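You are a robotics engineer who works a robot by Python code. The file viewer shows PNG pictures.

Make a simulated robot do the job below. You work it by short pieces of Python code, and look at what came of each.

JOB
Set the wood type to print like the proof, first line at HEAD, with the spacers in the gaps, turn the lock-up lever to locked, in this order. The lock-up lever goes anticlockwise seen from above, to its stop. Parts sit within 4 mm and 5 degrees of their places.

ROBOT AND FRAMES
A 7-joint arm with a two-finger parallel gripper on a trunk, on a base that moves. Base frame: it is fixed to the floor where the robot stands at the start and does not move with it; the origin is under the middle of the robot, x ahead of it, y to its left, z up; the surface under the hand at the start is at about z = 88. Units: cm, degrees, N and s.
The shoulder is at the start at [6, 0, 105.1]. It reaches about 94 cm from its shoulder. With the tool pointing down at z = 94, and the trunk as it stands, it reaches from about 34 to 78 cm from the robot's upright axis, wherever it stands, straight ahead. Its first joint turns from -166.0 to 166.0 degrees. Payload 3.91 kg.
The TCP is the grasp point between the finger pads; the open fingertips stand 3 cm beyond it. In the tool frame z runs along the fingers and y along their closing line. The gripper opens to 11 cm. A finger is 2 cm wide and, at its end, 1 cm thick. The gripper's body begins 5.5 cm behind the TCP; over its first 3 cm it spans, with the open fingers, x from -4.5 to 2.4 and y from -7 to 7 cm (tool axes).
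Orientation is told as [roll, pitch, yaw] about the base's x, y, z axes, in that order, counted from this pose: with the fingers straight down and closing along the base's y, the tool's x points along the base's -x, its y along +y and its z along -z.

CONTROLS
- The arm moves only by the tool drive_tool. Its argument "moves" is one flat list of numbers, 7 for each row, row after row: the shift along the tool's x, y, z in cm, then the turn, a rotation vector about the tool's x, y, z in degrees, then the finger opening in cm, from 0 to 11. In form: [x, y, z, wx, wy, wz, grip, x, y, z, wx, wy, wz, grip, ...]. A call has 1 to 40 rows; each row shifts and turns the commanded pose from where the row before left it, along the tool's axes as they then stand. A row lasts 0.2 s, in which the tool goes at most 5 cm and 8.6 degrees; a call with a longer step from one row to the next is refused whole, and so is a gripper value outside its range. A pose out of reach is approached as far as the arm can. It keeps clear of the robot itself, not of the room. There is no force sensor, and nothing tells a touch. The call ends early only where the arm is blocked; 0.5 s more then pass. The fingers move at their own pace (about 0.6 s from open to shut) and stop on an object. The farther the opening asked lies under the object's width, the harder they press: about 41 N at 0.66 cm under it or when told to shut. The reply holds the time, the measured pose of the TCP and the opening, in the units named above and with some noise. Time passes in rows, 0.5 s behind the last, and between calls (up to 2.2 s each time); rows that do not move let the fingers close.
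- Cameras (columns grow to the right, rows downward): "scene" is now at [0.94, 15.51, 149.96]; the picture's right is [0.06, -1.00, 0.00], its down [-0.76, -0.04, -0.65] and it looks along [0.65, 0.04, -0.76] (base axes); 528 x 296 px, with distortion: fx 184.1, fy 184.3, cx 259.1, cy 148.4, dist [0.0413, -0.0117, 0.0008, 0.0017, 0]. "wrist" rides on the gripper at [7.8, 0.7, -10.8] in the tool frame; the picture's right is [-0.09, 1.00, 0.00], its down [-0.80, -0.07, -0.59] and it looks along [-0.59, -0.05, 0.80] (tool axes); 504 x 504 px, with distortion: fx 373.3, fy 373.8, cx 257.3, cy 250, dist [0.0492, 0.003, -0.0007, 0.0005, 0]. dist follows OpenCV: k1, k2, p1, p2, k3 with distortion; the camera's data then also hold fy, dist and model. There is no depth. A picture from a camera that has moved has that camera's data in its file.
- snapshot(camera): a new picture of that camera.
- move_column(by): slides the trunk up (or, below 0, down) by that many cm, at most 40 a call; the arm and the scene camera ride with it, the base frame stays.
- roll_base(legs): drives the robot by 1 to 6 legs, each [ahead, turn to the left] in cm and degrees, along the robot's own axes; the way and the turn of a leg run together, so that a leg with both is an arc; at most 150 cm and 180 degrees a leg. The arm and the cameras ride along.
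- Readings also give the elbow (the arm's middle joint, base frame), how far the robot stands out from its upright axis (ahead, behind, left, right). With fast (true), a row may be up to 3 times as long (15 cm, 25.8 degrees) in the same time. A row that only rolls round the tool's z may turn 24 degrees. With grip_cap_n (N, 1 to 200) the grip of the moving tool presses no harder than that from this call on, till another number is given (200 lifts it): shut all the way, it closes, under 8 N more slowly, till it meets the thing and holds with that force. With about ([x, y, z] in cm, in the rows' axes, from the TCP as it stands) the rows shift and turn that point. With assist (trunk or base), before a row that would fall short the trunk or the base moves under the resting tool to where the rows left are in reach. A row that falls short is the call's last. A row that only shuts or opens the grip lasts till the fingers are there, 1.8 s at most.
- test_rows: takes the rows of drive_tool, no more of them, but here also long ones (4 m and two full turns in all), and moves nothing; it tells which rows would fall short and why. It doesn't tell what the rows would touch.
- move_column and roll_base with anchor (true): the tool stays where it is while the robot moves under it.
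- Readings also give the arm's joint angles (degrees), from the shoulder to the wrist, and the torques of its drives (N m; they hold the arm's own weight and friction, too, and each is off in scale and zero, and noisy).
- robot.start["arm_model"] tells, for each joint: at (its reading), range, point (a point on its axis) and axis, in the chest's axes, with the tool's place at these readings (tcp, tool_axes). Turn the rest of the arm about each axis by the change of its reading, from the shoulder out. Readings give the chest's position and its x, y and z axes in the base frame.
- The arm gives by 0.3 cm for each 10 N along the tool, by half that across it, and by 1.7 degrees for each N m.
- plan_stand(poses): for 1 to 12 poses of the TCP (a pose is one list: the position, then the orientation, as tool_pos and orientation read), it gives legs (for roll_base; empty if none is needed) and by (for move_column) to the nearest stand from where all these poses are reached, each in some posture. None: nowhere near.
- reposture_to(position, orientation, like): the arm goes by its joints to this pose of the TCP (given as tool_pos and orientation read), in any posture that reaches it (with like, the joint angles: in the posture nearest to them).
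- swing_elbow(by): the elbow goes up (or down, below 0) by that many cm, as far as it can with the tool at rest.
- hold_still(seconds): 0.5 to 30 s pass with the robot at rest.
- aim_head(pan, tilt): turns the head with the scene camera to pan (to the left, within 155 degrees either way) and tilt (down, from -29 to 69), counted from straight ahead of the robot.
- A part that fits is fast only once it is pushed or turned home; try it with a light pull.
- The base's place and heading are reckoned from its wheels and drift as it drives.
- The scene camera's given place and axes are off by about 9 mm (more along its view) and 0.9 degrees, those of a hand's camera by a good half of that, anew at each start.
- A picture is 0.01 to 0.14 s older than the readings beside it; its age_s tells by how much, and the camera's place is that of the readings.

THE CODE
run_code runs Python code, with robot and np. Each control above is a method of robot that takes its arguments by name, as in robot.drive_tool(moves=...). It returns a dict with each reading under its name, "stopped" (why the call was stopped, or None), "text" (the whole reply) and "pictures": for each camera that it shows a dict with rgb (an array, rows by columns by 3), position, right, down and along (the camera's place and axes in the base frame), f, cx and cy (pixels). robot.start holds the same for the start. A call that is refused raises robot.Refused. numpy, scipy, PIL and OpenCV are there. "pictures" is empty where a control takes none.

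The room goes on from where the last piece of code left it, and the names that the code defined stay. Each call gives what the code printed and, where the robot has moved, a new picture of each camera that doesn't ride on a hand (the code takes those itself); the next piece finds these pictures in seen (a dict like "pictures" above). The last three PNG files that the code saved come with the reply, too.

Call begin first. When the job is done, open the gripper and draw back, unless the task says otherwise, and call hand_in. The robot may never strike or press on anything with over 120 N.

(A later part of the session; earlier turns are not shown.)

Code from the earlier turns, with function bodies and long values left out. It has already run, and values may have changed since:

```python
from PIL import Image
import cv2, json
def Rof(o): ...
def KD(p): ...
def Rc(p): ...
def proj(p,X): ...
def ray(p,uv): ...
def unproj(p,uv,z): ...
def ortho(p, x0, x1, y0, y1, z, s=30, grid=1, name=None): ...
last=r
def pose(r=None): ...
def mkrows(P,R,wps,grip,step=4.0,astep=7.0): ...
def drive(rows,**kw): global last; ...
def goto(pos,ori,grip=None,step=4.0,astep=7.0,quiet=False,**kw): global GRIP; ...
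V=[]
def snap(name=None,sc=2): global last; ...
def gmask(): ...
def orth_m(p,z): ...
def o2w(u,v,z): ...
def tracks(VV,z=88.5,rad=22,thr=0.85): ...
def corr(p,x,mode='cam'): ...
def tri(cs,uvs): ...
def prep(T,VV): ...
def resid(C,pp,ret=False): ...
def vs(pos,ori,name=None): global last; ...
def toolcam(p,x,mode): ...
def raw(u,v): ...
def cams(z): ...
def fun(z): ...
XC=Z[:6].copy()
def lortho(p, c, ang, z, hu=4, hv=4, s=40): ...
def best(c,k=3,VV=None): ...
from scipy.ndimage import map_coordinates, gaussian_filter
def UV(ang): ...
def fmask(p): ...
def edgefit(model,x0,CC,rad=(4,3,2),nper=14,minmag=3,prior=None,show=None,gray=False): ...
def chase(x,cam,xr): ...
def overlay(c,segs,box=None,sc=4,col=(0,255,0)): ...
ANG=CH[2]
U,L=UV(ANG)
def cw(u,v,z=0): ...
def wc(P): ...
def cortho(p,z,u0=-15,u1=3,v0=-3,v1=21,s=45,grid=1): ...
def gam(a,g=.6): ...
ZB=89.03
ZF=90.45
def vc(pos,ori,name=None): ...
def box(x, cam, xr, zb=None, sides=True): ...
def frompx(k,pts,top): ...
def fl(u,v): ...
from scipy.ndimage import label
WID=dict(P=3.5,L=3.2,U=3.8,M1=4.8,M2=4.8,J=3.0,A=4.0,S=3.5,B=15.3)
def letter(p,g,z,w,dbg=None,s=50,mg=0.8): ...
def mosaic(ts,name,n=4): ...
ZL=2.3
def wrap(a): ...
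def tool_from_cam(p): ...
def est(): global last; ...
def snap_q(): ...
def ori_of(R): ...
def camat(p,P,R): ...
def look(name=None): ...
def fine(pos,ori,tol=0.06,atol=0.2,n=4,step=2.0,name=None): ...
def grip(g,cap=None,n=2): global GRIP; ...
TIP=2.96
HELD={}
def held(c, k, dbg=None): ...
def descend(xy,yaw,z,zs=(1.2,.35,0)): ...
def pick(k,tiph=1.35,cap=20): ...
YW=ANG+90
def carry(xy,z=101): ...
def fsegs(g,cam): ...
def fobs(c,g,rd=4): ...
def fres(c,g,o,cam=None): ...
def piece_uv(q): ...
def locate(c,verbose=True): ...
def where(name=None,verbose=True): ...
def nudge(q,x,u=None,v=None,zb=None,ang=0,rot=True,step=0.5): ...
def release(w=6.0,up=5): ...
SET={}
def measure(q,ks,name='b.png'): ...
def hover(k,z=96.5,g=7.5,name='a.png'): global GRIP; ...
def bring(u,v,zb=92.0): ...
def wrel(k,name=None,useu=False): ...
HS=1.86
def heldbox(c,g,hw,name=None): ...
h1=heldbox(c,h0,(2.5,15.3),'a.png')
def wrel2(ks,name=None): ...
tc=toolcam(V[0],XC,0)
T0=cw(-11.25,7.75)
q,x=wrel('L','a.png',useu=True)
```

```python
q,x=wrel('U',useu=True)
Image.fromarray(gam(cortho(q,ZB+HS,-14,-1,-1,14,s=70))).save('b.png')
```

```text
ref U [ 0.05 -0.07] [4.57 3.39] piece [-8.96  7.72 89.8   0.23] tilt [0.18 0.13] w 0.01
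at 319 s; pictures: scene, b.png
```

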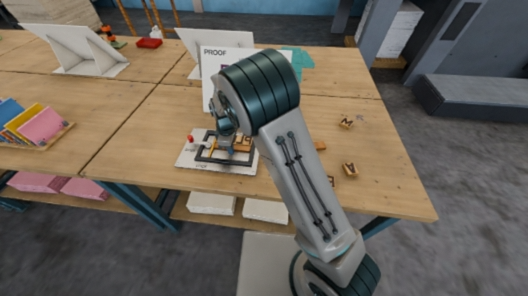

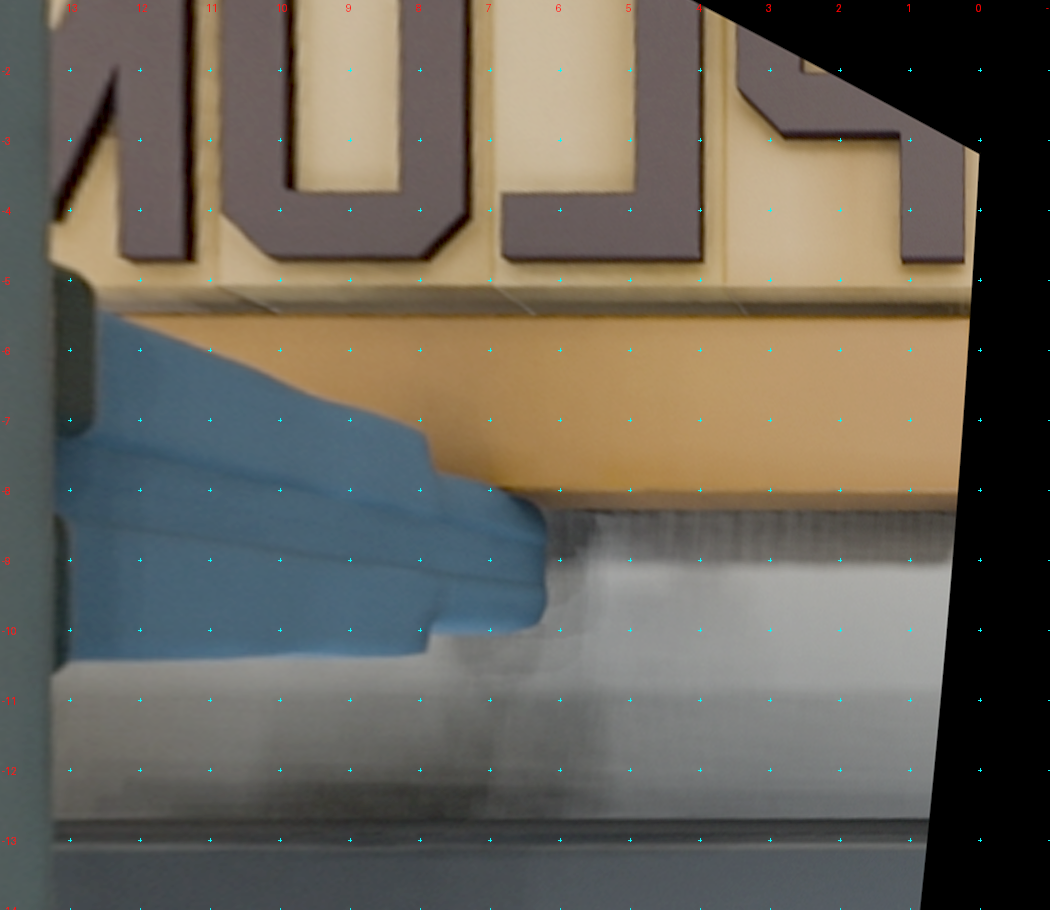

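```python
nudge(q,x,x[0]+0.36,None,None,rot=False,step=.2); q,x=wrel('U','a.png',useu=True)
nudge(q,x,x[0]-0.6,None,None,rot=False,step=.3)
P,R=pose(); goto(P+[0,0,4],[0,0,YW],step=1.5)
T0=cw(-5,5); goto([T0[0],T0[1],104],[0,0,YW],grip=11)
q=locate(look()); S_={k:v.copy() for k,v in SET.items()}; measure(q,['P','L','U','M1'],None); SET.update(S_)
Image.fromarray(gam(cortho(q,ZB+HS,-15,1,-2,18,s=60))).save('b.png')
```

```text
ref U [ 0.02 -0.01] [4.56 3.39] piece [-8.69  7.68 89.83  0.21] tilt [0.36 0.24] w 0.01
at [59.16, 42.62, 96.81] [0.0, 0.1, 81.3] w 0.01 j [-49.6, 29.7, -15.9, 100.7, 10.0, 51.2, -56.8]
at [62.77, 39.25, 103.85] [0.1, 0.1, 81.9] w 10.97 j [-46.1, 26.7, -18.6, 92.8, 9.3, 62.2, -61.9]
  loc [ 0.04 -0.04  0.   -0.   -0.    0.04] [50  0  0  0 13] res 0.11
P [-2.53  1.82  0.  ] [4.44 3.04] v edges 0.02 3.62
L [-2.55  5.19 -1.  ] [4.46 2.62] v edges 3.59 6.79
U [-2.54  8.71  0.  ] [4.42 3.22] v edges 6.81 10.61
M1 [-2.54 12.99  0.  ] [4.34 4.18] v edges 10.59 15.39
at 324 s; pictures: scene, a.png, b.png
```

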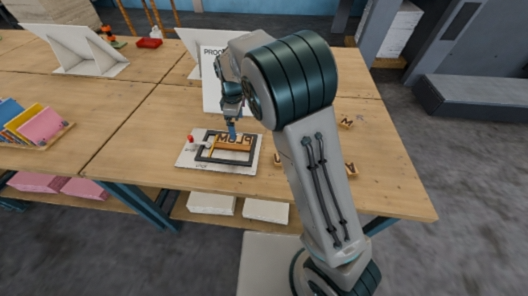

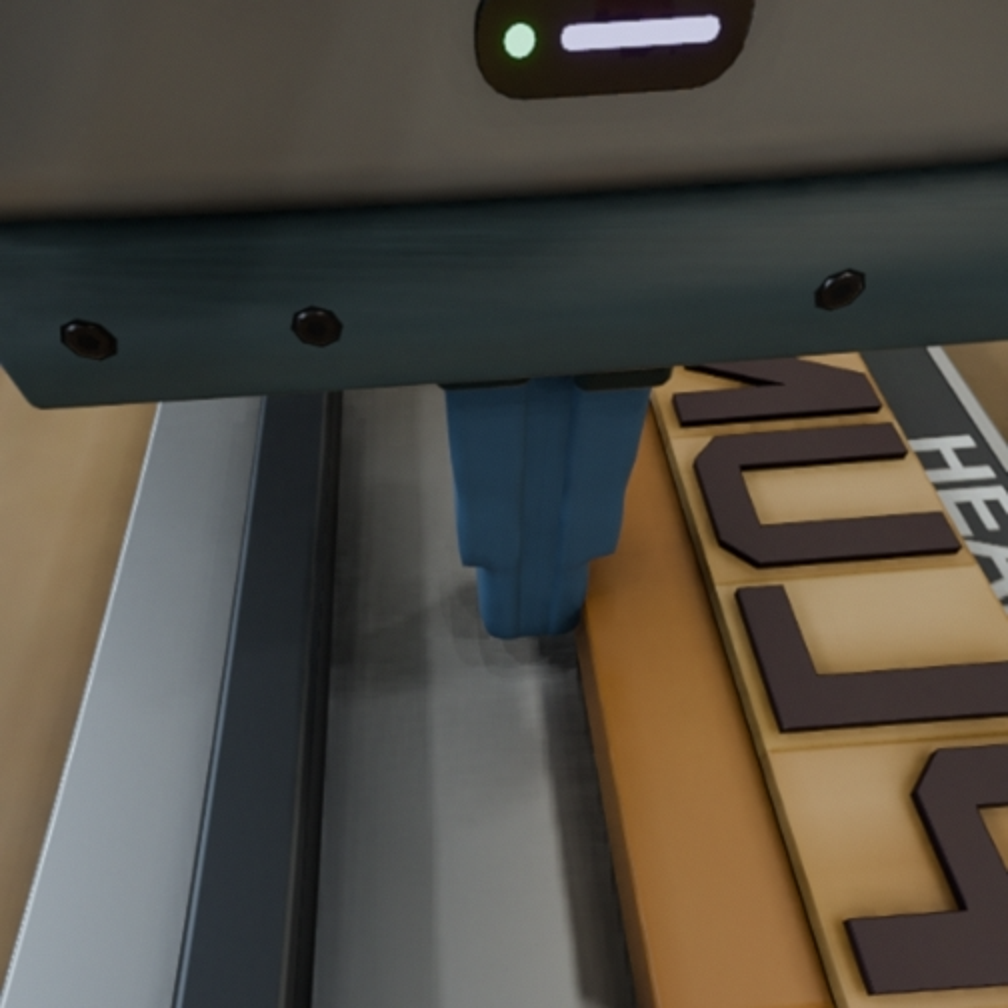

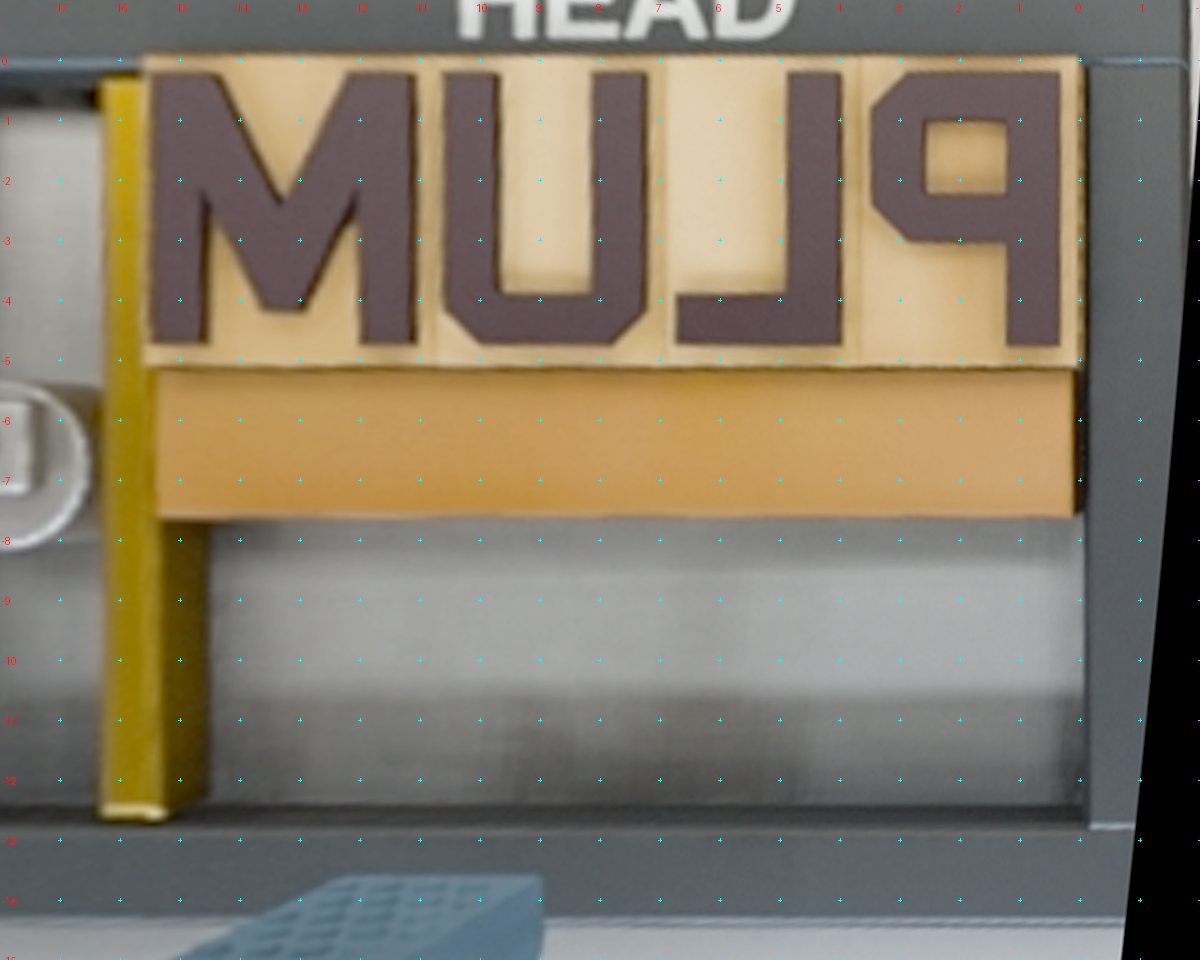

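```python
SET['P']=np.array([-2.56,1.83,0]); SET['L']=np.array([-2.56,5.22,0]); SET['U']=np.array([-2.56,8.74,0]); SET['M1']=np.array([-2.56,13.05,0])
def spacer_du(q):
    s=60; im=lortho(q,cw(-7.6,7.75),ANG,ZB,.6,7.4,s).astype(float)
    mq=dict(q); mq['rgb']=fmask(q).astype(np.uint8)*255; mk=lortho(mq,cw(-7.6,7.75),ANG,ZB,.6,7.4,s)
    sat=(im[...,0]-im[...,2])/(im[...,0]+im[...,2]+5); out=[]
    for j in range(0,im.shape[1]-6,6):
        if (mk[20:52,j:j+6]<250).any(): continue
        p_=gaussian_filter(sat[:,j:j+6].mean(1),1.); g=p_[:-1]-p_[1:]; b=g[12:-12].argmax()+12
        if p_[b-8]>.25 and p_[b+9]<.13:
            h=(p_[b-8]+p_[b+9])/2; k=np.interp(-h,-np.minimum.accumulate(p_[b-8:b+10]),np.arange(b-8,b+10))
            out.append((7.75+7.4-(j+3)/s,.6-(k+.5)/s))
    return np.array(out).reshape(-1,2)
def w2(k=None,name=None):
    q=locate(look(name),False); o=spacer_du(q); du=-np.median(o[:,1]) if len(o)>5 else 0; dv=0
    if k:
        g=SET[k]; m=letter(q,[*cw(g[0],g[1])[:2],ANG],ZB+ZL,WID[k],None,mg=0.1); d=np.array(g[:2])-wc(m[:2]); dv=d[1]; print(' ref',k,d.round(2),m[3:].round(2))
        assert abs(dv)<.35
    q=camat(q,q['P']+dv*L+du*U,q['R']); x=piece_uv(q)
    print('du',round(du,2),len(o),np.round(np.std(o[:,1]),2) if len(o) else None,'piece',x.round(2),'tilt',ori_of(q['R'])[:2].round(2),'w',last['width']); return q,x
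c=hover('J',g=7)
pick('J',tiph=1.52)
q,x=bring(-10.25,1.5+.4)
q,x=w2(None,'a.png'); print(held(q,'J').round(2))
Image.fromarray(gam(cortho(q,ZF,-15,-3,-3,12,s=70))).save('c.png')
```

```text
at [55.87, 23.47, 96.29] [0.1, 0.4, 93.6] w 6.96 j [-34.5, 17.6, -20.1, 121.6, 8.4, 42.3, -89.4]
J [55.92 23.52  3.7   4.4   2.42] was [55.93 23.49  3.7 ]
down [55.94 23.61 92.35] want [55.92 23.52 92.37] [ 0.15 -0.15 93.53]
width 4.99
bot -4.47 [0.01 0.05 0.4  4.49 2.47] [-0.    0.05  0.    4.46  2.48] 4.99
at [57.18, 36.65, 101.08] [0.0, 0.0, 81.6] 4.99 [-47.3, 20.1, -17.7, 107.9, 7.6, 53.1, -60.5]
down [57.26 36.85 96.58] want [57.22 36.9  96.47] [ 1.100e-01 -2.000e-02  8.162e+01]
  loc [-0.06 -0.17 -0.   -0.    0.    0.01] [16  0 45  0 15] res 0.09
piece u,v,zbot,ang [-1.027e+01  1.750e+00  9.211e+01 -1.000e-02] tilt [ 0.11 -0.02] w 4.99
du 0.15 50 0.03 piece [-1.012e+01  1.750e+00  9.211e+01 -1.000e-02] tilt [ 0.11 -0.02] w 4.99
[-0.01  0.06  0.    4.48  2.5 ]
at 344 s; pictures: scene, b.png, a.png, c.png
```

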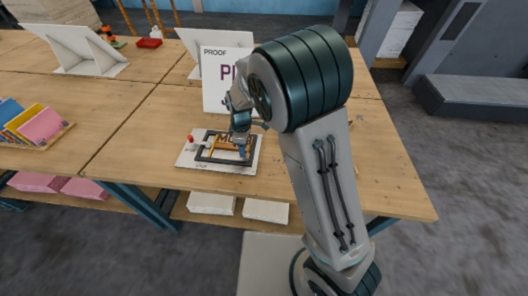

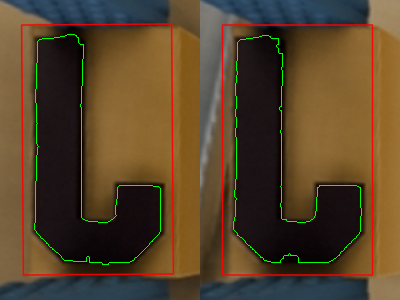

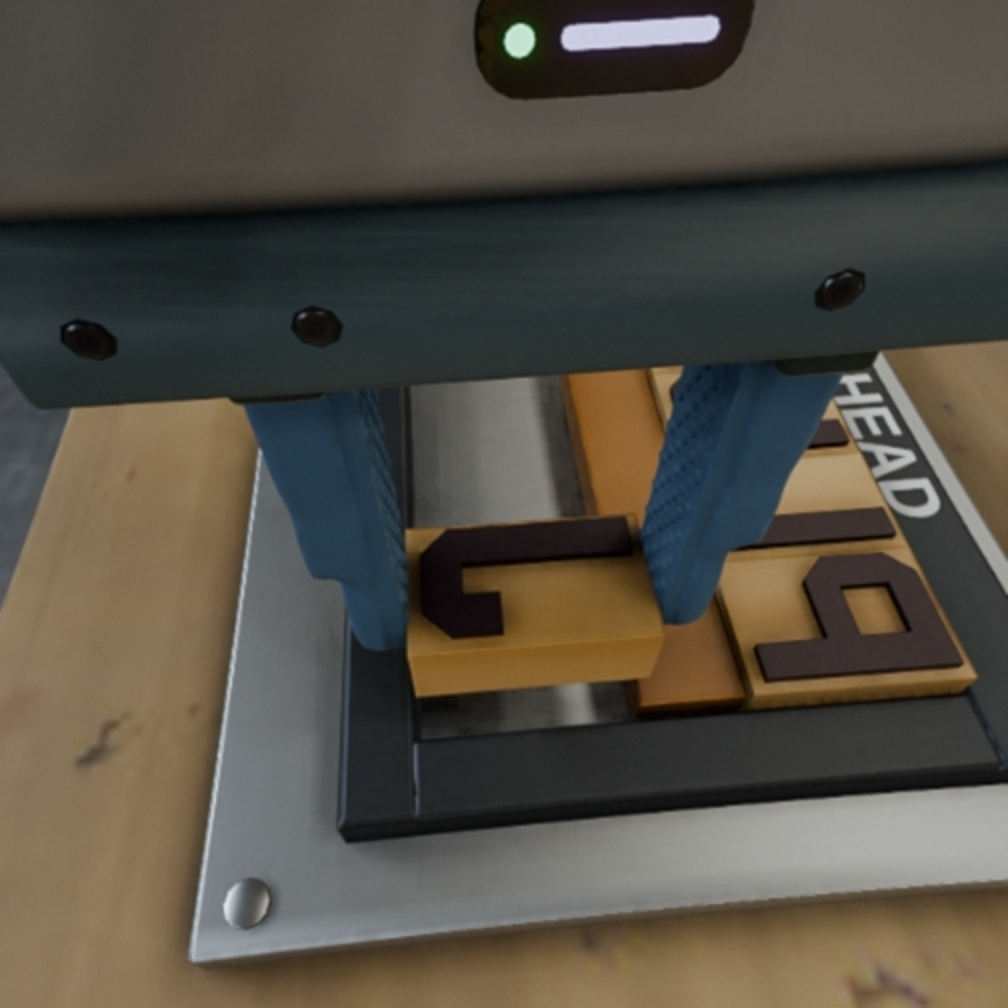

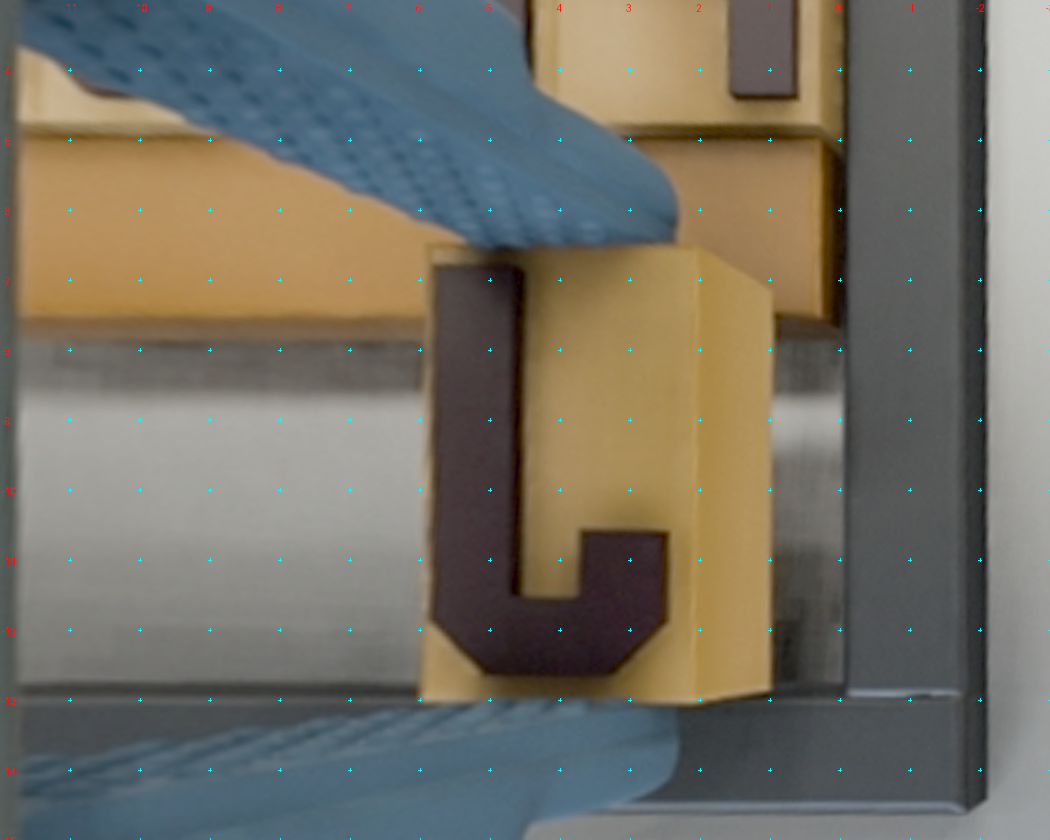

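```python
def chk(q,k):
    h=held(q,k); print('  held',h.round(2)); assert abs(h[1]-HELD['h'][1])<0.08
def lower(q,x,k,ref,v,zs=(91.15,90.6,90.0,89.6)):
    for z in zs:
        nudge(q,x,-10.25,v,z,rot=False,step=.4); q,x=w2(ref,'a.png'); chk(q,k)
        if abs(x[0]+10.25)>0.09 and z>90.5:
            nudge(q,x,-10.25,None,x[2]-.1,rot=False); q,x=w2(ref,'a.png')
            assert abs(x[0]+10.25)<0.11
    return q,x
q,x=lower(q,x,'J',None,1.8)
```

```text
du 0.15 51 0.03 piece [-10.16   1.86  91.23   0.  ] tilt [ 0.15 -0.02] w 4.99
  held [-0.01  0.06  0.    4.52  2.5 ]
du 0.09 48 0.17 piece [-1.032e+01  1.810e+00  9.052e+01  1.000e-02] tilt [ 0.13 -0.03] w 4.99
  held [-0.01  0.06  0.6   4.46  2.49]
du 0.13 49 0.14 piece [-1.026e+01  1.840e+00  9.006e+01  2.000e-02] tilt [ 0.01 -0.1 ] w 4.99
  held [-0.01  0.06  0.    4.48  2.5 ]
du 0.1 48 0.11 piece [-1.025e+01  1.810e+00  8.963e+01  2.000e-02] tilt [ 0.13 -0.05] w 4.99
  held [-0.01  0.06  0.    4.48  2.5 ]
at 349 s; pictures: scene, a.png
```

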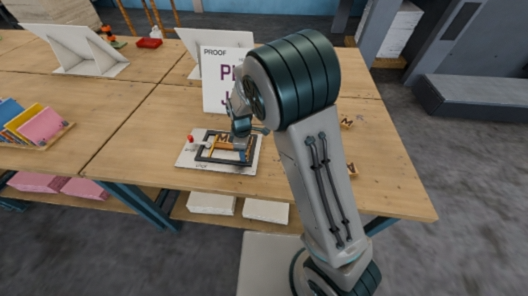

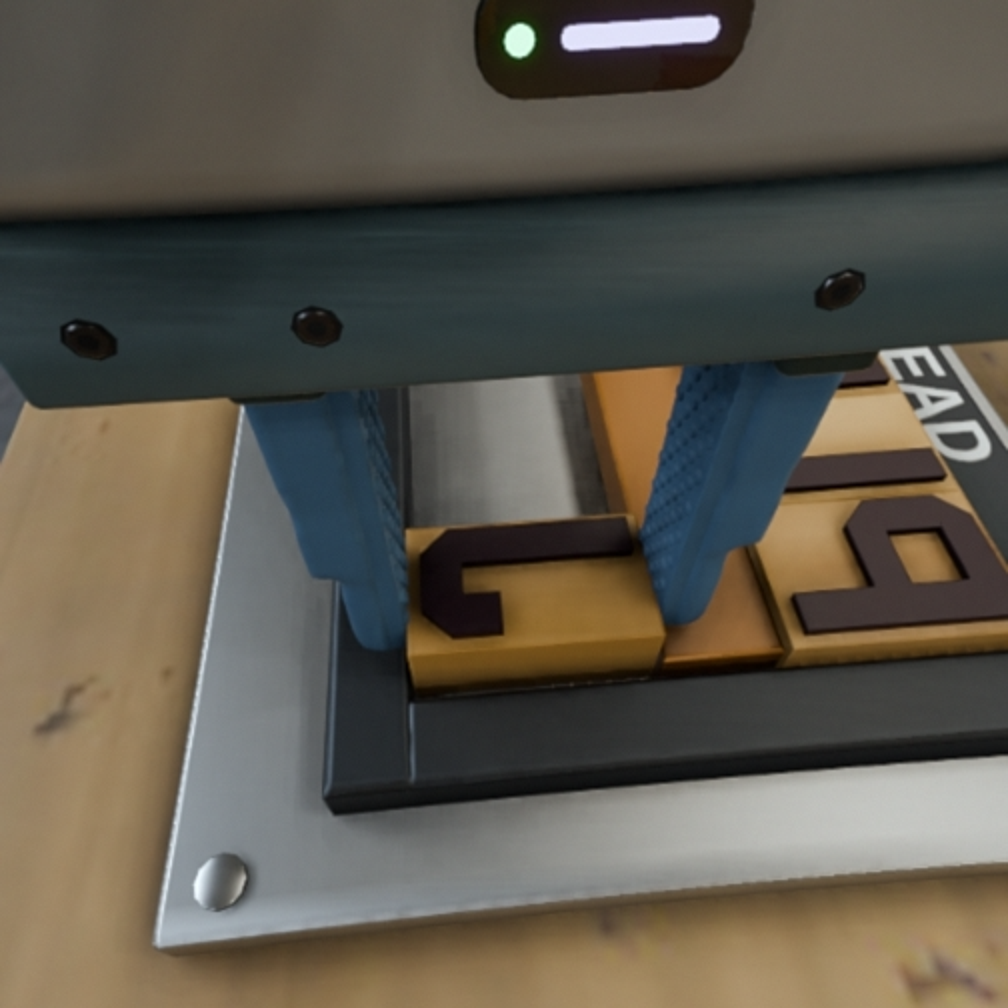

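```python
nudge(q,x,-10.23,1.48,89.5,rot=False,step=.2); q,x=w2(None); chk(q,'J')
release(5.8,up=6)
q=locate(look('a.png')); SET['J']=[-10.25,1.5]; measure(q,['J'],None); print(np.median(spacer_du(q)[:,1]))
```

```text
du 0.11 42 0.09 piece [-10.28   1.54  89.5    0.11] tilt [ 0.07 -0.16] w 4.99
  held [-0.01  0.06  0.6   4.51  2.49]
width 5.78
  loc [ 0.08 -0.05  0.   -0.   -0.   -0.03] [23  0 50  0  0] res 0.1
J [-10.31   1.57   0.6 ] [4.43 2.44] v edges 0.07 3.07
-0.11883695096363628
at 353 s; pictures: scene, a.png
```

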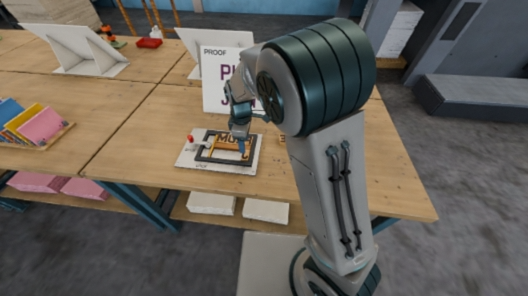

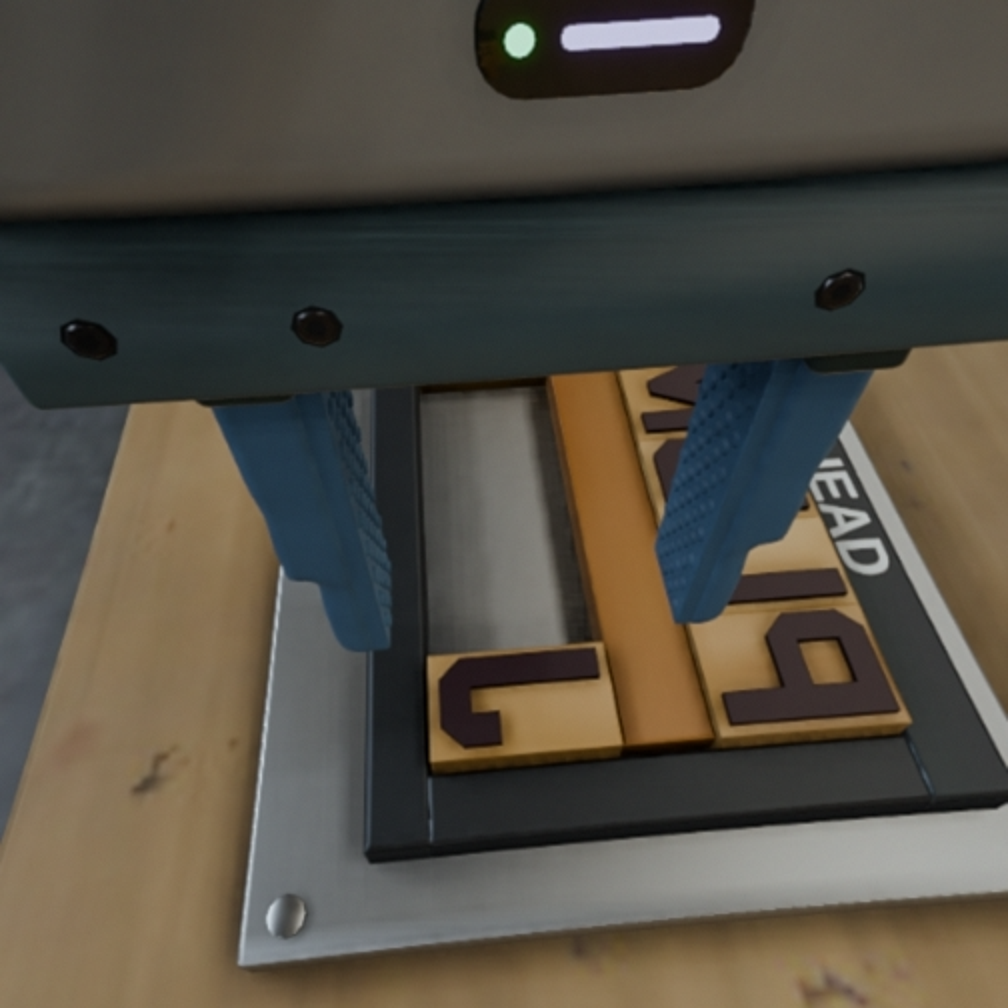

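```python
SET['J']=np.array([-10.25,1.55,0])
c=hover('A',g=7)
pick('A',tiph=1.52)
q,x=bring(-10.3,3.05+2+.35)
q,x=w2('J','a.png'); chk(q,'A')
```

```text
at [50.8, -4.45, 96.43] [0.2, 0.4, -83.7] w 6.99 j [-21.4, 24.2, -54.6, 123.1, 28.1, 46.0, 27.7]
A [  50.86   -4.37 -173.7     4.38    3.18] was [  50.95   -4.44 -173.7 ]
down [50.9  -4.26 92.33] want [50.86 -4.37 92.37] [ 8.000e-02 -9.000e-02 -8.366e+01]
width 5.0
bot -4.43 [-0.02 -0.   -1.2   4.43  3.21] [-0.02 -0.02 -1.8   4.44  3.21] 5.0
at [57.61, 40.44, 101.23] [0.1, -0.3, 81.7] 5.0 [-47.8, 22.6, -14.5, 103.4, 7.2, 54.7, -56.4]
down [57.68 40.36 96.36] want [57.67 40.37 96.43] [4.00e-02 2.00e-01 8.15e+01]
  loc [ 0.05 -0.06  0.   -0.   -0.   -0.01] [16  0 12  0  0] res 0.11
piece u,v,zbot,ang [-10.27   5.29  91.94  -0.15] tilt [0.03 0.2 ] w 5.0
 ref J [ 0.08 -0.01] [4.42 2.44]
du 0 3 0.0 piece [-10.27   5.28  91.93  -0.15] tilt [0.03 0.2 ] w 5.0
  held [-0.04  0.02  0.    4.38  3.18]
at 380 s; pictures: scene, b.png, a.png
```

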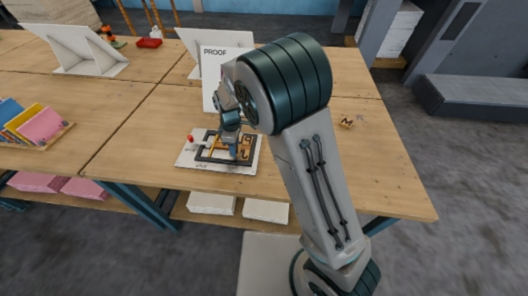

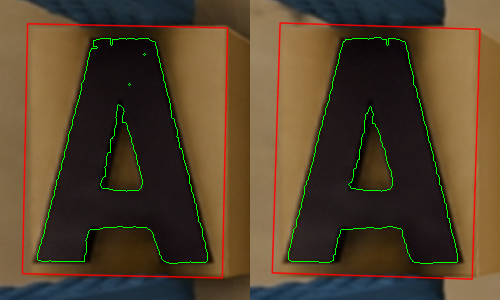

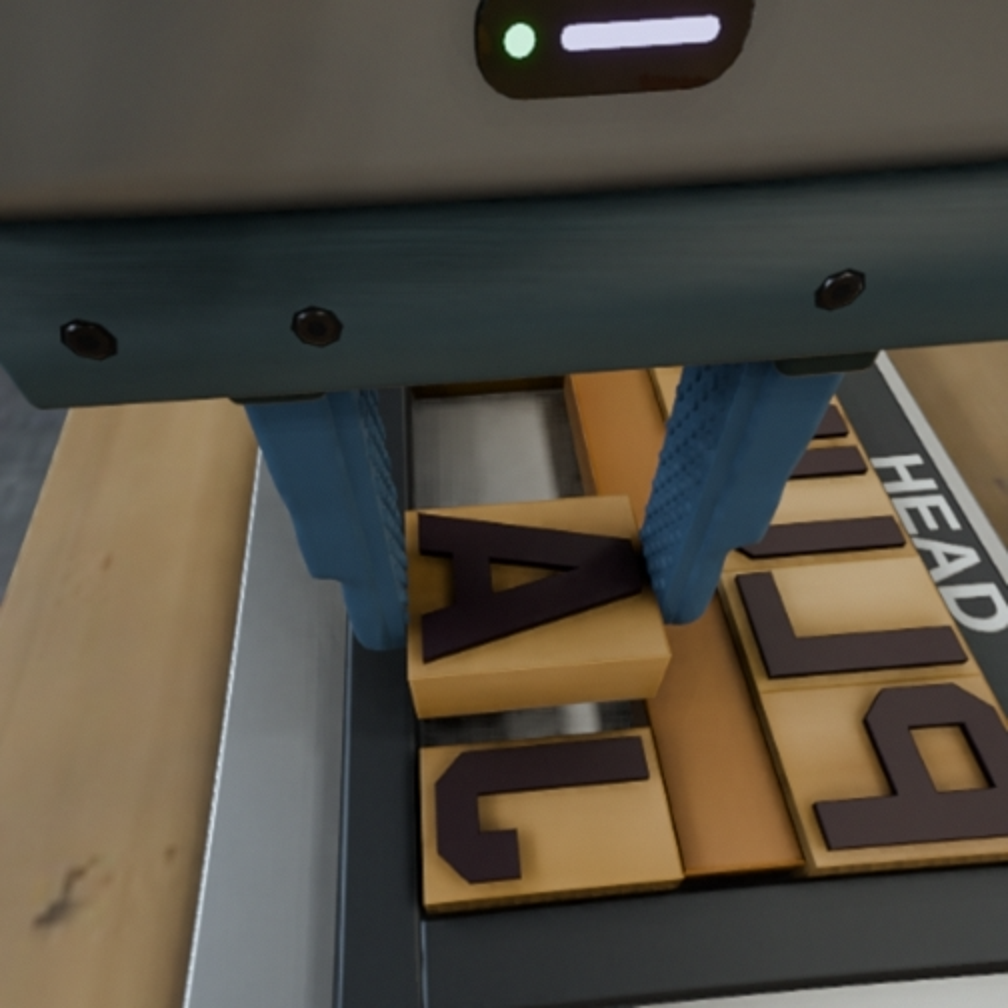

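```python
HELD['h']=np.array([-0.02,0.02,0])
def w2(k,name=None): return wrel(k,name,useu=True)
q,x=w2('J')
Image.fromarray(gam(cortho(q,ZF,-15,-5,-2,12,s=80))).save('c.png')
q,x=lower(q,x,'A','J',5.35,zs=(91.4,))
```

```text
ref J [ 0.08 -0.01] [4.42 2.44] piece [-10.19   5.32  91.93  -0.15] tilt [0.03 0.2 ] w 5.0
ref J [ 0.09 -0.04] [4.47 2.45] piece [-10.19   5.33  91.46  -0.13] tilt [0.05 0.21] w 5.0
  held [-0.04  0.02  0.    4.38  3.18]
at 382 s; pictures: scene, c.png, a.png
```

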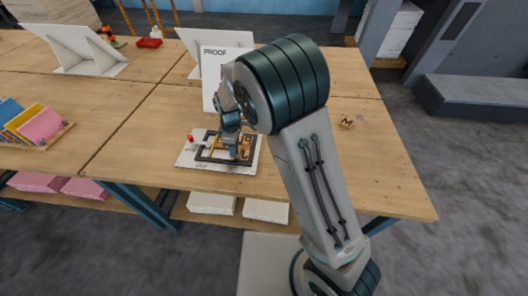

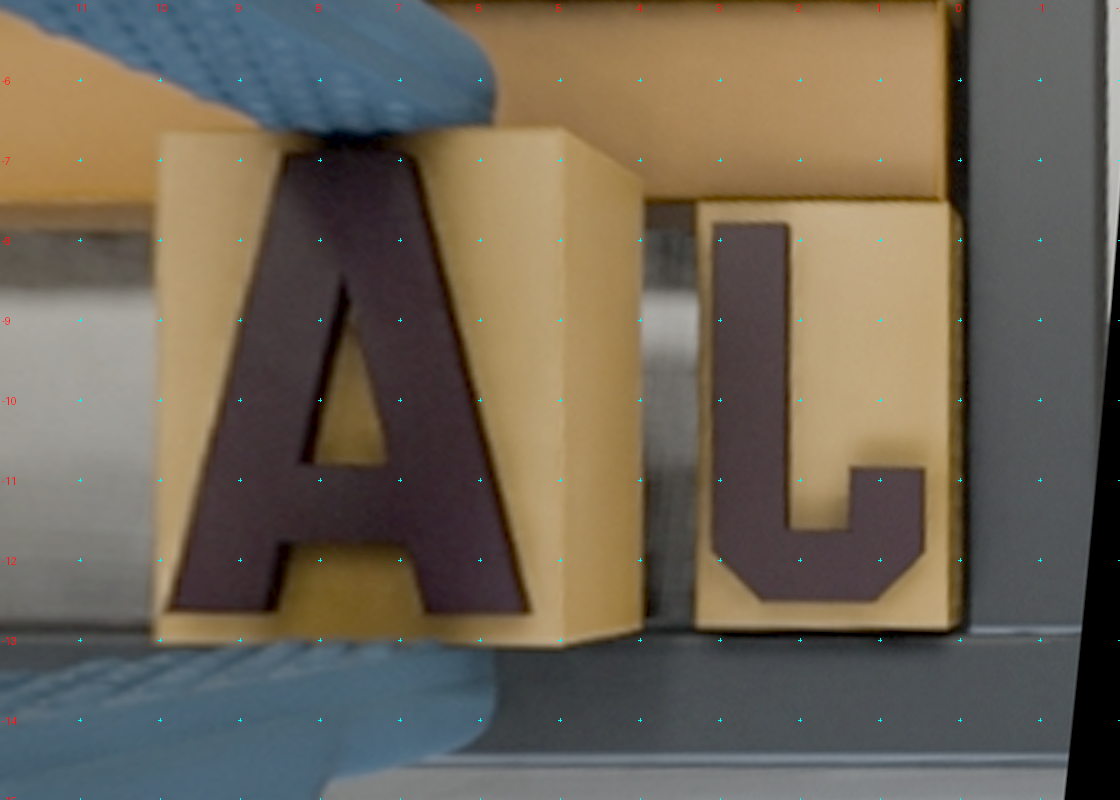

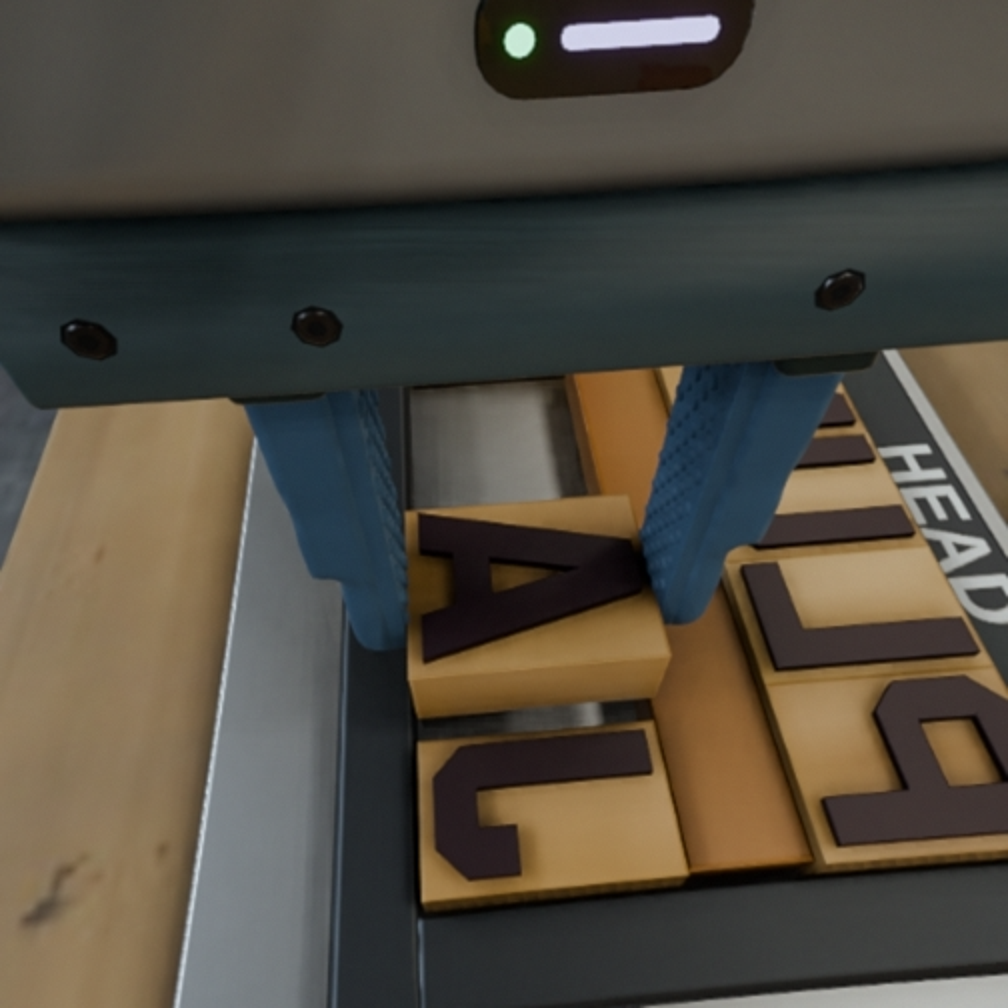

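```python
q,x=lower(q,x,'A','J',5.35,zs=(91.1,90.6,90.0,89.65))
nudge(q,x,-10.25,5.0,89.52,rot=False,step=.2); q,x=w2('J','a.png'); chk(q,'A')
```

```text
ref J [ 0.09 -0.03] [4.47 2.45] piece [-10.29   5.37  91.11  -0.14] tilt [0.06 0.21] w 5.0
  held [-0.02  0.03  0.    4.42  3.16]
ref J [ 0.12 -0.02] [4.46 2.46] piece [-10.17   5.44  90.64  -0.15] tilt [0.05 0.15] w 5.0
  held [-0.03  0.02  0.    4.4   3.18]
ref J [ 0.14 -0.04] [4.46 2.46] piece [-10.25   5.24  90.02  -0.16] tilt [0.07 0.21] w 5.0
  held [-0.04  0.02  0.    4.38  3.18]
ref J [ 0.12 -0.03] [4.49 2.45] piece [-10.31   5.39  89.61  -0.11] tilt [-0.05  0.2 ] w 5.0
  held [-0.03 -0.02 -1.4   4.41  3.17]
ref J [0.05 0.01] [4.44 2.44] piece [-10.22   5.    89.37  -0.19] tilt [-0.    0.23] w 5.0
  held [-0.05  0.01 -0.4   4.35  3.18]
at 388 s; pictures: scene, a.png
```

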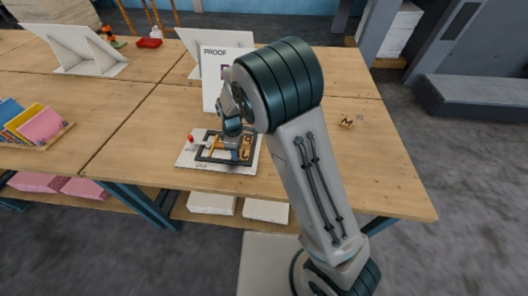

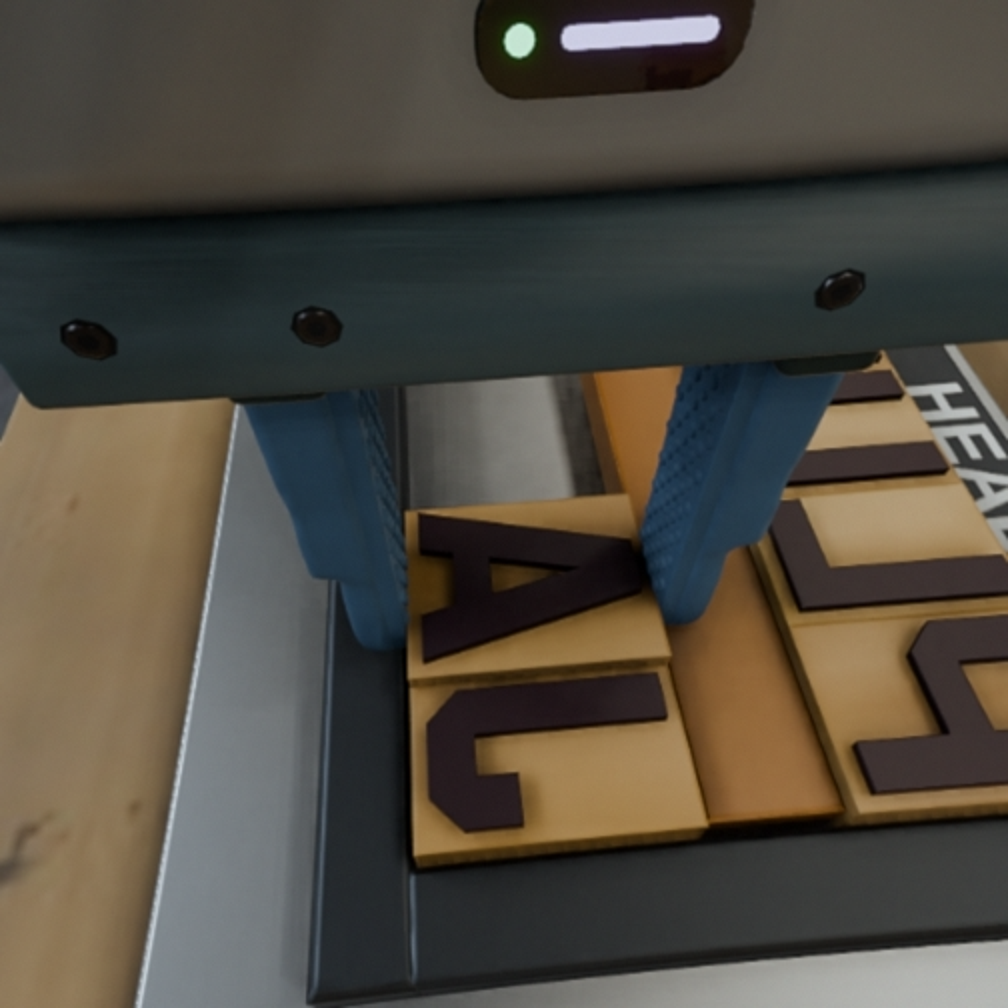

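```python
nudge(q,x,None,None,x[2]+0.1,rot=False)
release(5.8,up=6)
q=locate(look('c.png')); SET['A']=[-10.25,5.0]; measure(q,['J','A'],None)
c=hover('M2',g=7)
```

```text
width 5.79
  loc [ 0.03 -0.06  0.   -0.   -0.   -0.  ] [23  0 22  0  0] res 0.1
J [-10.3    1.53   0.  ] [4.44 2.42] v edges 0.03 3.03
A [-10.24   4.98  -1.6 ] [4.41 3.18] v edges 2.98 6.98
at [76.58, -11.04, 96.43] [0.1, 0.0, 48.7] w 6.97 j [6.0, 53.0, -25.8, 60.6, 21.7, 70.7, -83.4]
M2 [ 76.91 -10.89 -41.5    4.38   4.28] was [ 76.84 -11.   -41.5 ]
at 398 s; pictures: scene, c.png, a.png, b.png
```

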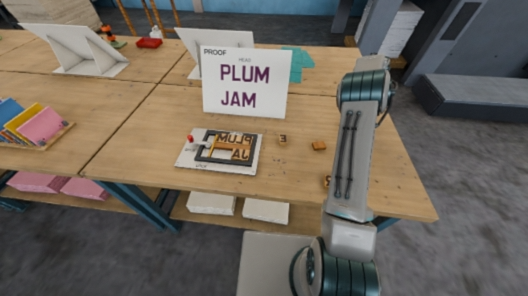

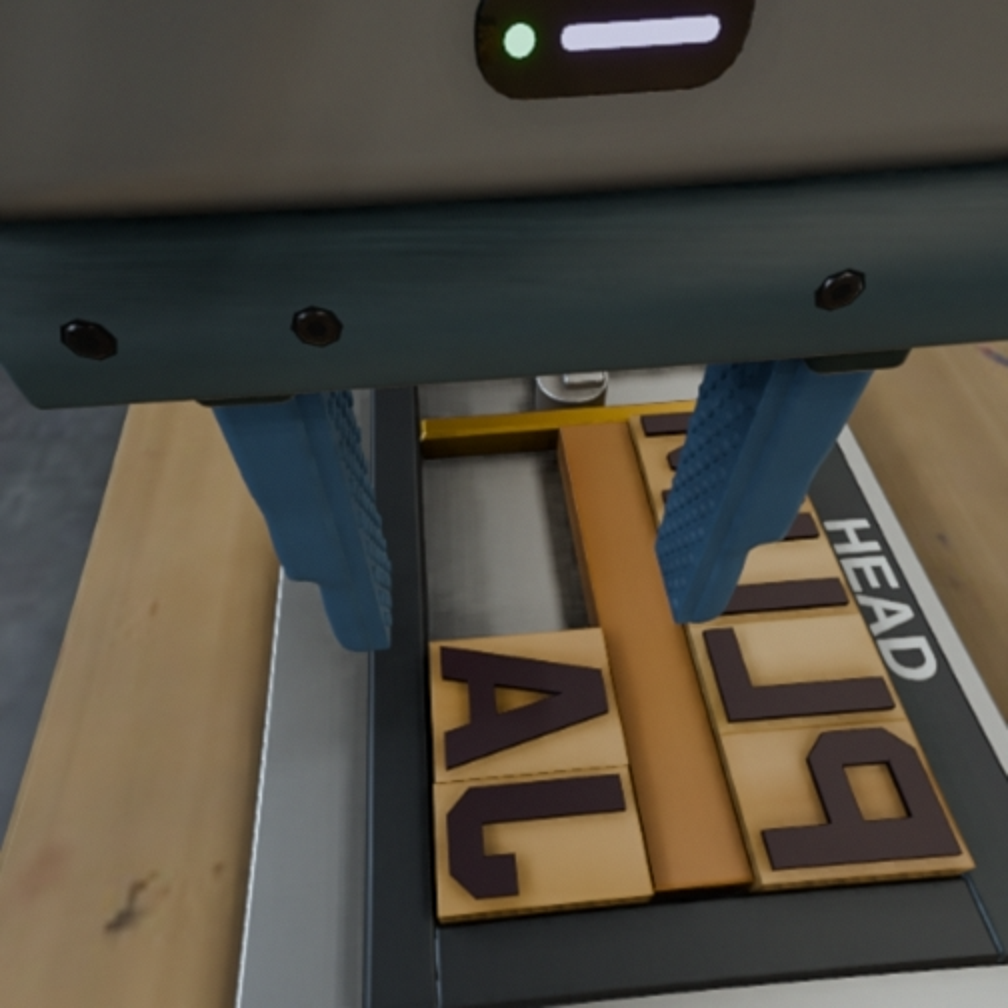

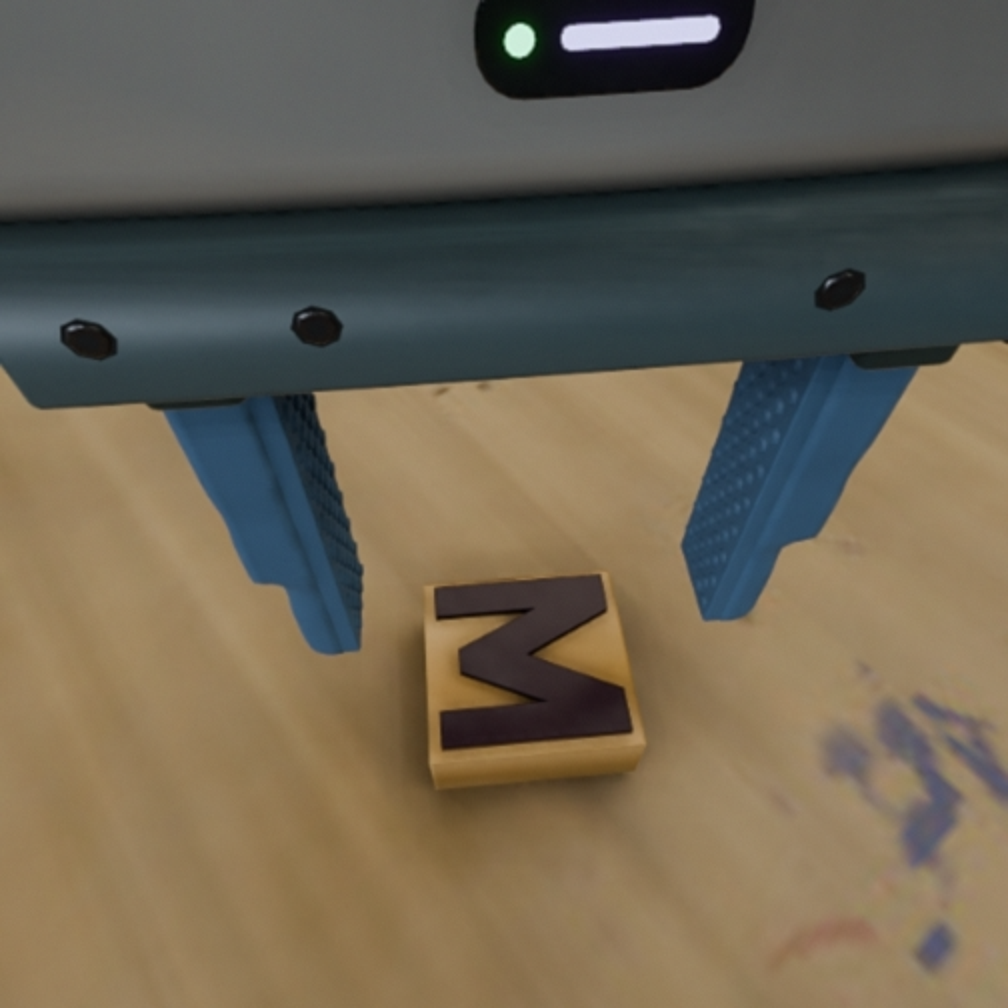

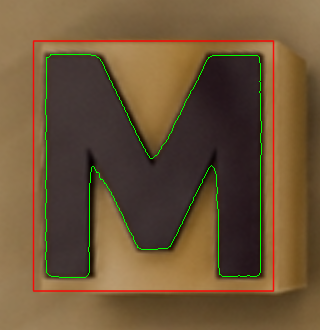

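```python
def letter0(p,g,z,w,s=50,mg=0.1):
    # as letter(), with the angle held at the given one
    hu,hv=2.5+mg,w/2+mg
    im=lortho(p,g[:2],g[2],z,hu,hv,s).astype(float); hu=im.shape[0]/2/s; hv=im.shape[1]/2/s
    r,gr,b=im[...,0],im[...,1],im[...,2]
    wood=np.percentile(r,80); ink=np.percentile(r[(r>b)&(r>gr)],8)
    m=(r<ink+0.42*(wood-ink))&(r>b-3)&((gr-b)<0.22*r+2)&(r>gr+1)
    m=cv2.morphologyEx(m.astype(np.uint8),cv2.MORPH_OPEN,np.ones((7,7))); lb,n=label(m)
    m=lb==1+np.argmax([(lb[15:-15,15:-15]==i).sum() for i in range(1,n+1)])
    ii,jj=np.nonzero(m); lo,hi=np.percentile(np.c_[hu-(ii+.5)/s,hv-(jj+.5)/s],[.4,99.6],axis=0); c=(lo+hi)/2; U_,L_=UV(g[2])
    return np.r_[np.array(g[:2])+c[0]*U_[:2]+c[1]*L_[:2],g[2],hi-lo]
for k in('J','A'):
    m=letter0(q,[*cw(*SET[k][:2])[:2],ANG],ZB+ZL,WID[k]); print(k,wc(m[:2]).round(2),m[3:].round(2))
    SET[k]=np.r_[wc(m[:2]),0]
d=np.array([-10.25,1.54,0])-SET['J']; SET['J']+=d; SET['A']+=d; print(SET)
def w2(k,name=None):
    q=locate(look(name),False); g=SET[k]
    m=letter0(q,[*cw(g[0],g[1])[:2],ANG],ZB+ZL,WID[k]); d=np.array(g[:2])-wc(m[:2]); assert np.abs(d).max()<.35
    q=camat(q,q['P']+d[1]*L+d[0]*U,q['R']); x=piece_uv(q)
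    print('ref',k,d.round(2),m[3:].round(2),'piece',x.round(2).tolist(),'tilt',ori_of(q['R'])[:2].round(2),'w',last['width']); return q,x
pick('M2',tiph=1.52)
goto([64,-5,101],[0,0,55])
q,x=bring(-10.25,7.03+2.4+.35)
q,x=w2('A','a.png'); chk(q,'M2')
Image.fromarray(gam(cortho(q,ZF,-15,-5,2,17,s=80))).save('c.png')
```

```text
J [-10.3    1.53] [4.42 2.42]
A [-10.24   5.03] [4.42 3.16]
{'P': array([-2.56,  1.83,  0.  ]), 'L': array([-2.56,  5.22,  0.  ]), 'U': array([-2.56,  8.74,  0.  ]), 'M1': array([-2.56, 13.05,  0.  ]), 'J': array([-10.25,   1.54,   0.  ]), 'A': array([-10.18760455,   5.03955592,   0.        ])}
down [ 76.99 -10.91  92.31] want [ 76.91 -10.89  92.37] [-2.000e-02 -2.000e-02  4.824e+01]
width 4.99
bot -4.42 [-0.   -0.08  0.6   4.42  4.32] [-0.   -0.07  0.    4.42  4.32] 4.99
at [63.75, -5.01, 100.94] [-0.2, -0.2, 54.9] w 4.99 j [-4.0, 28.9, -29.5, 97.1, 16.3, 58.0, -91.0]
at [58.44, 44.87, 100.97] [0.4, 0.1, 81.9] 4.99 [-51.3, 27.4, -15.0, 96.4, 8.2, 57.7, -53.4]
down [58.41 44.68 96.45] want [58.36 44.69 96.42] [-2.00e-02 -3.80e-01  8.19e+01]
  loc [-0.01 -0.   -0.   -0.    0.    0.  ] [17  0  0  0  0] res 0.08
piece u,v,zbot,ang [-10.21   9.74  92.04   0.27] tilt [-0.02 -0.38] w 4.99
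ref A [ 0.15 -0.06] [4.48 3.22] piece [-10.06, 9.68, 92.04, 0.27] tilt [-0.02 -0.38] w 4.99
  held [-0.01 -0.08  0.4   4.42  4.29]
at 417 s; pictures: scene, b.png, a.png, c.png
```

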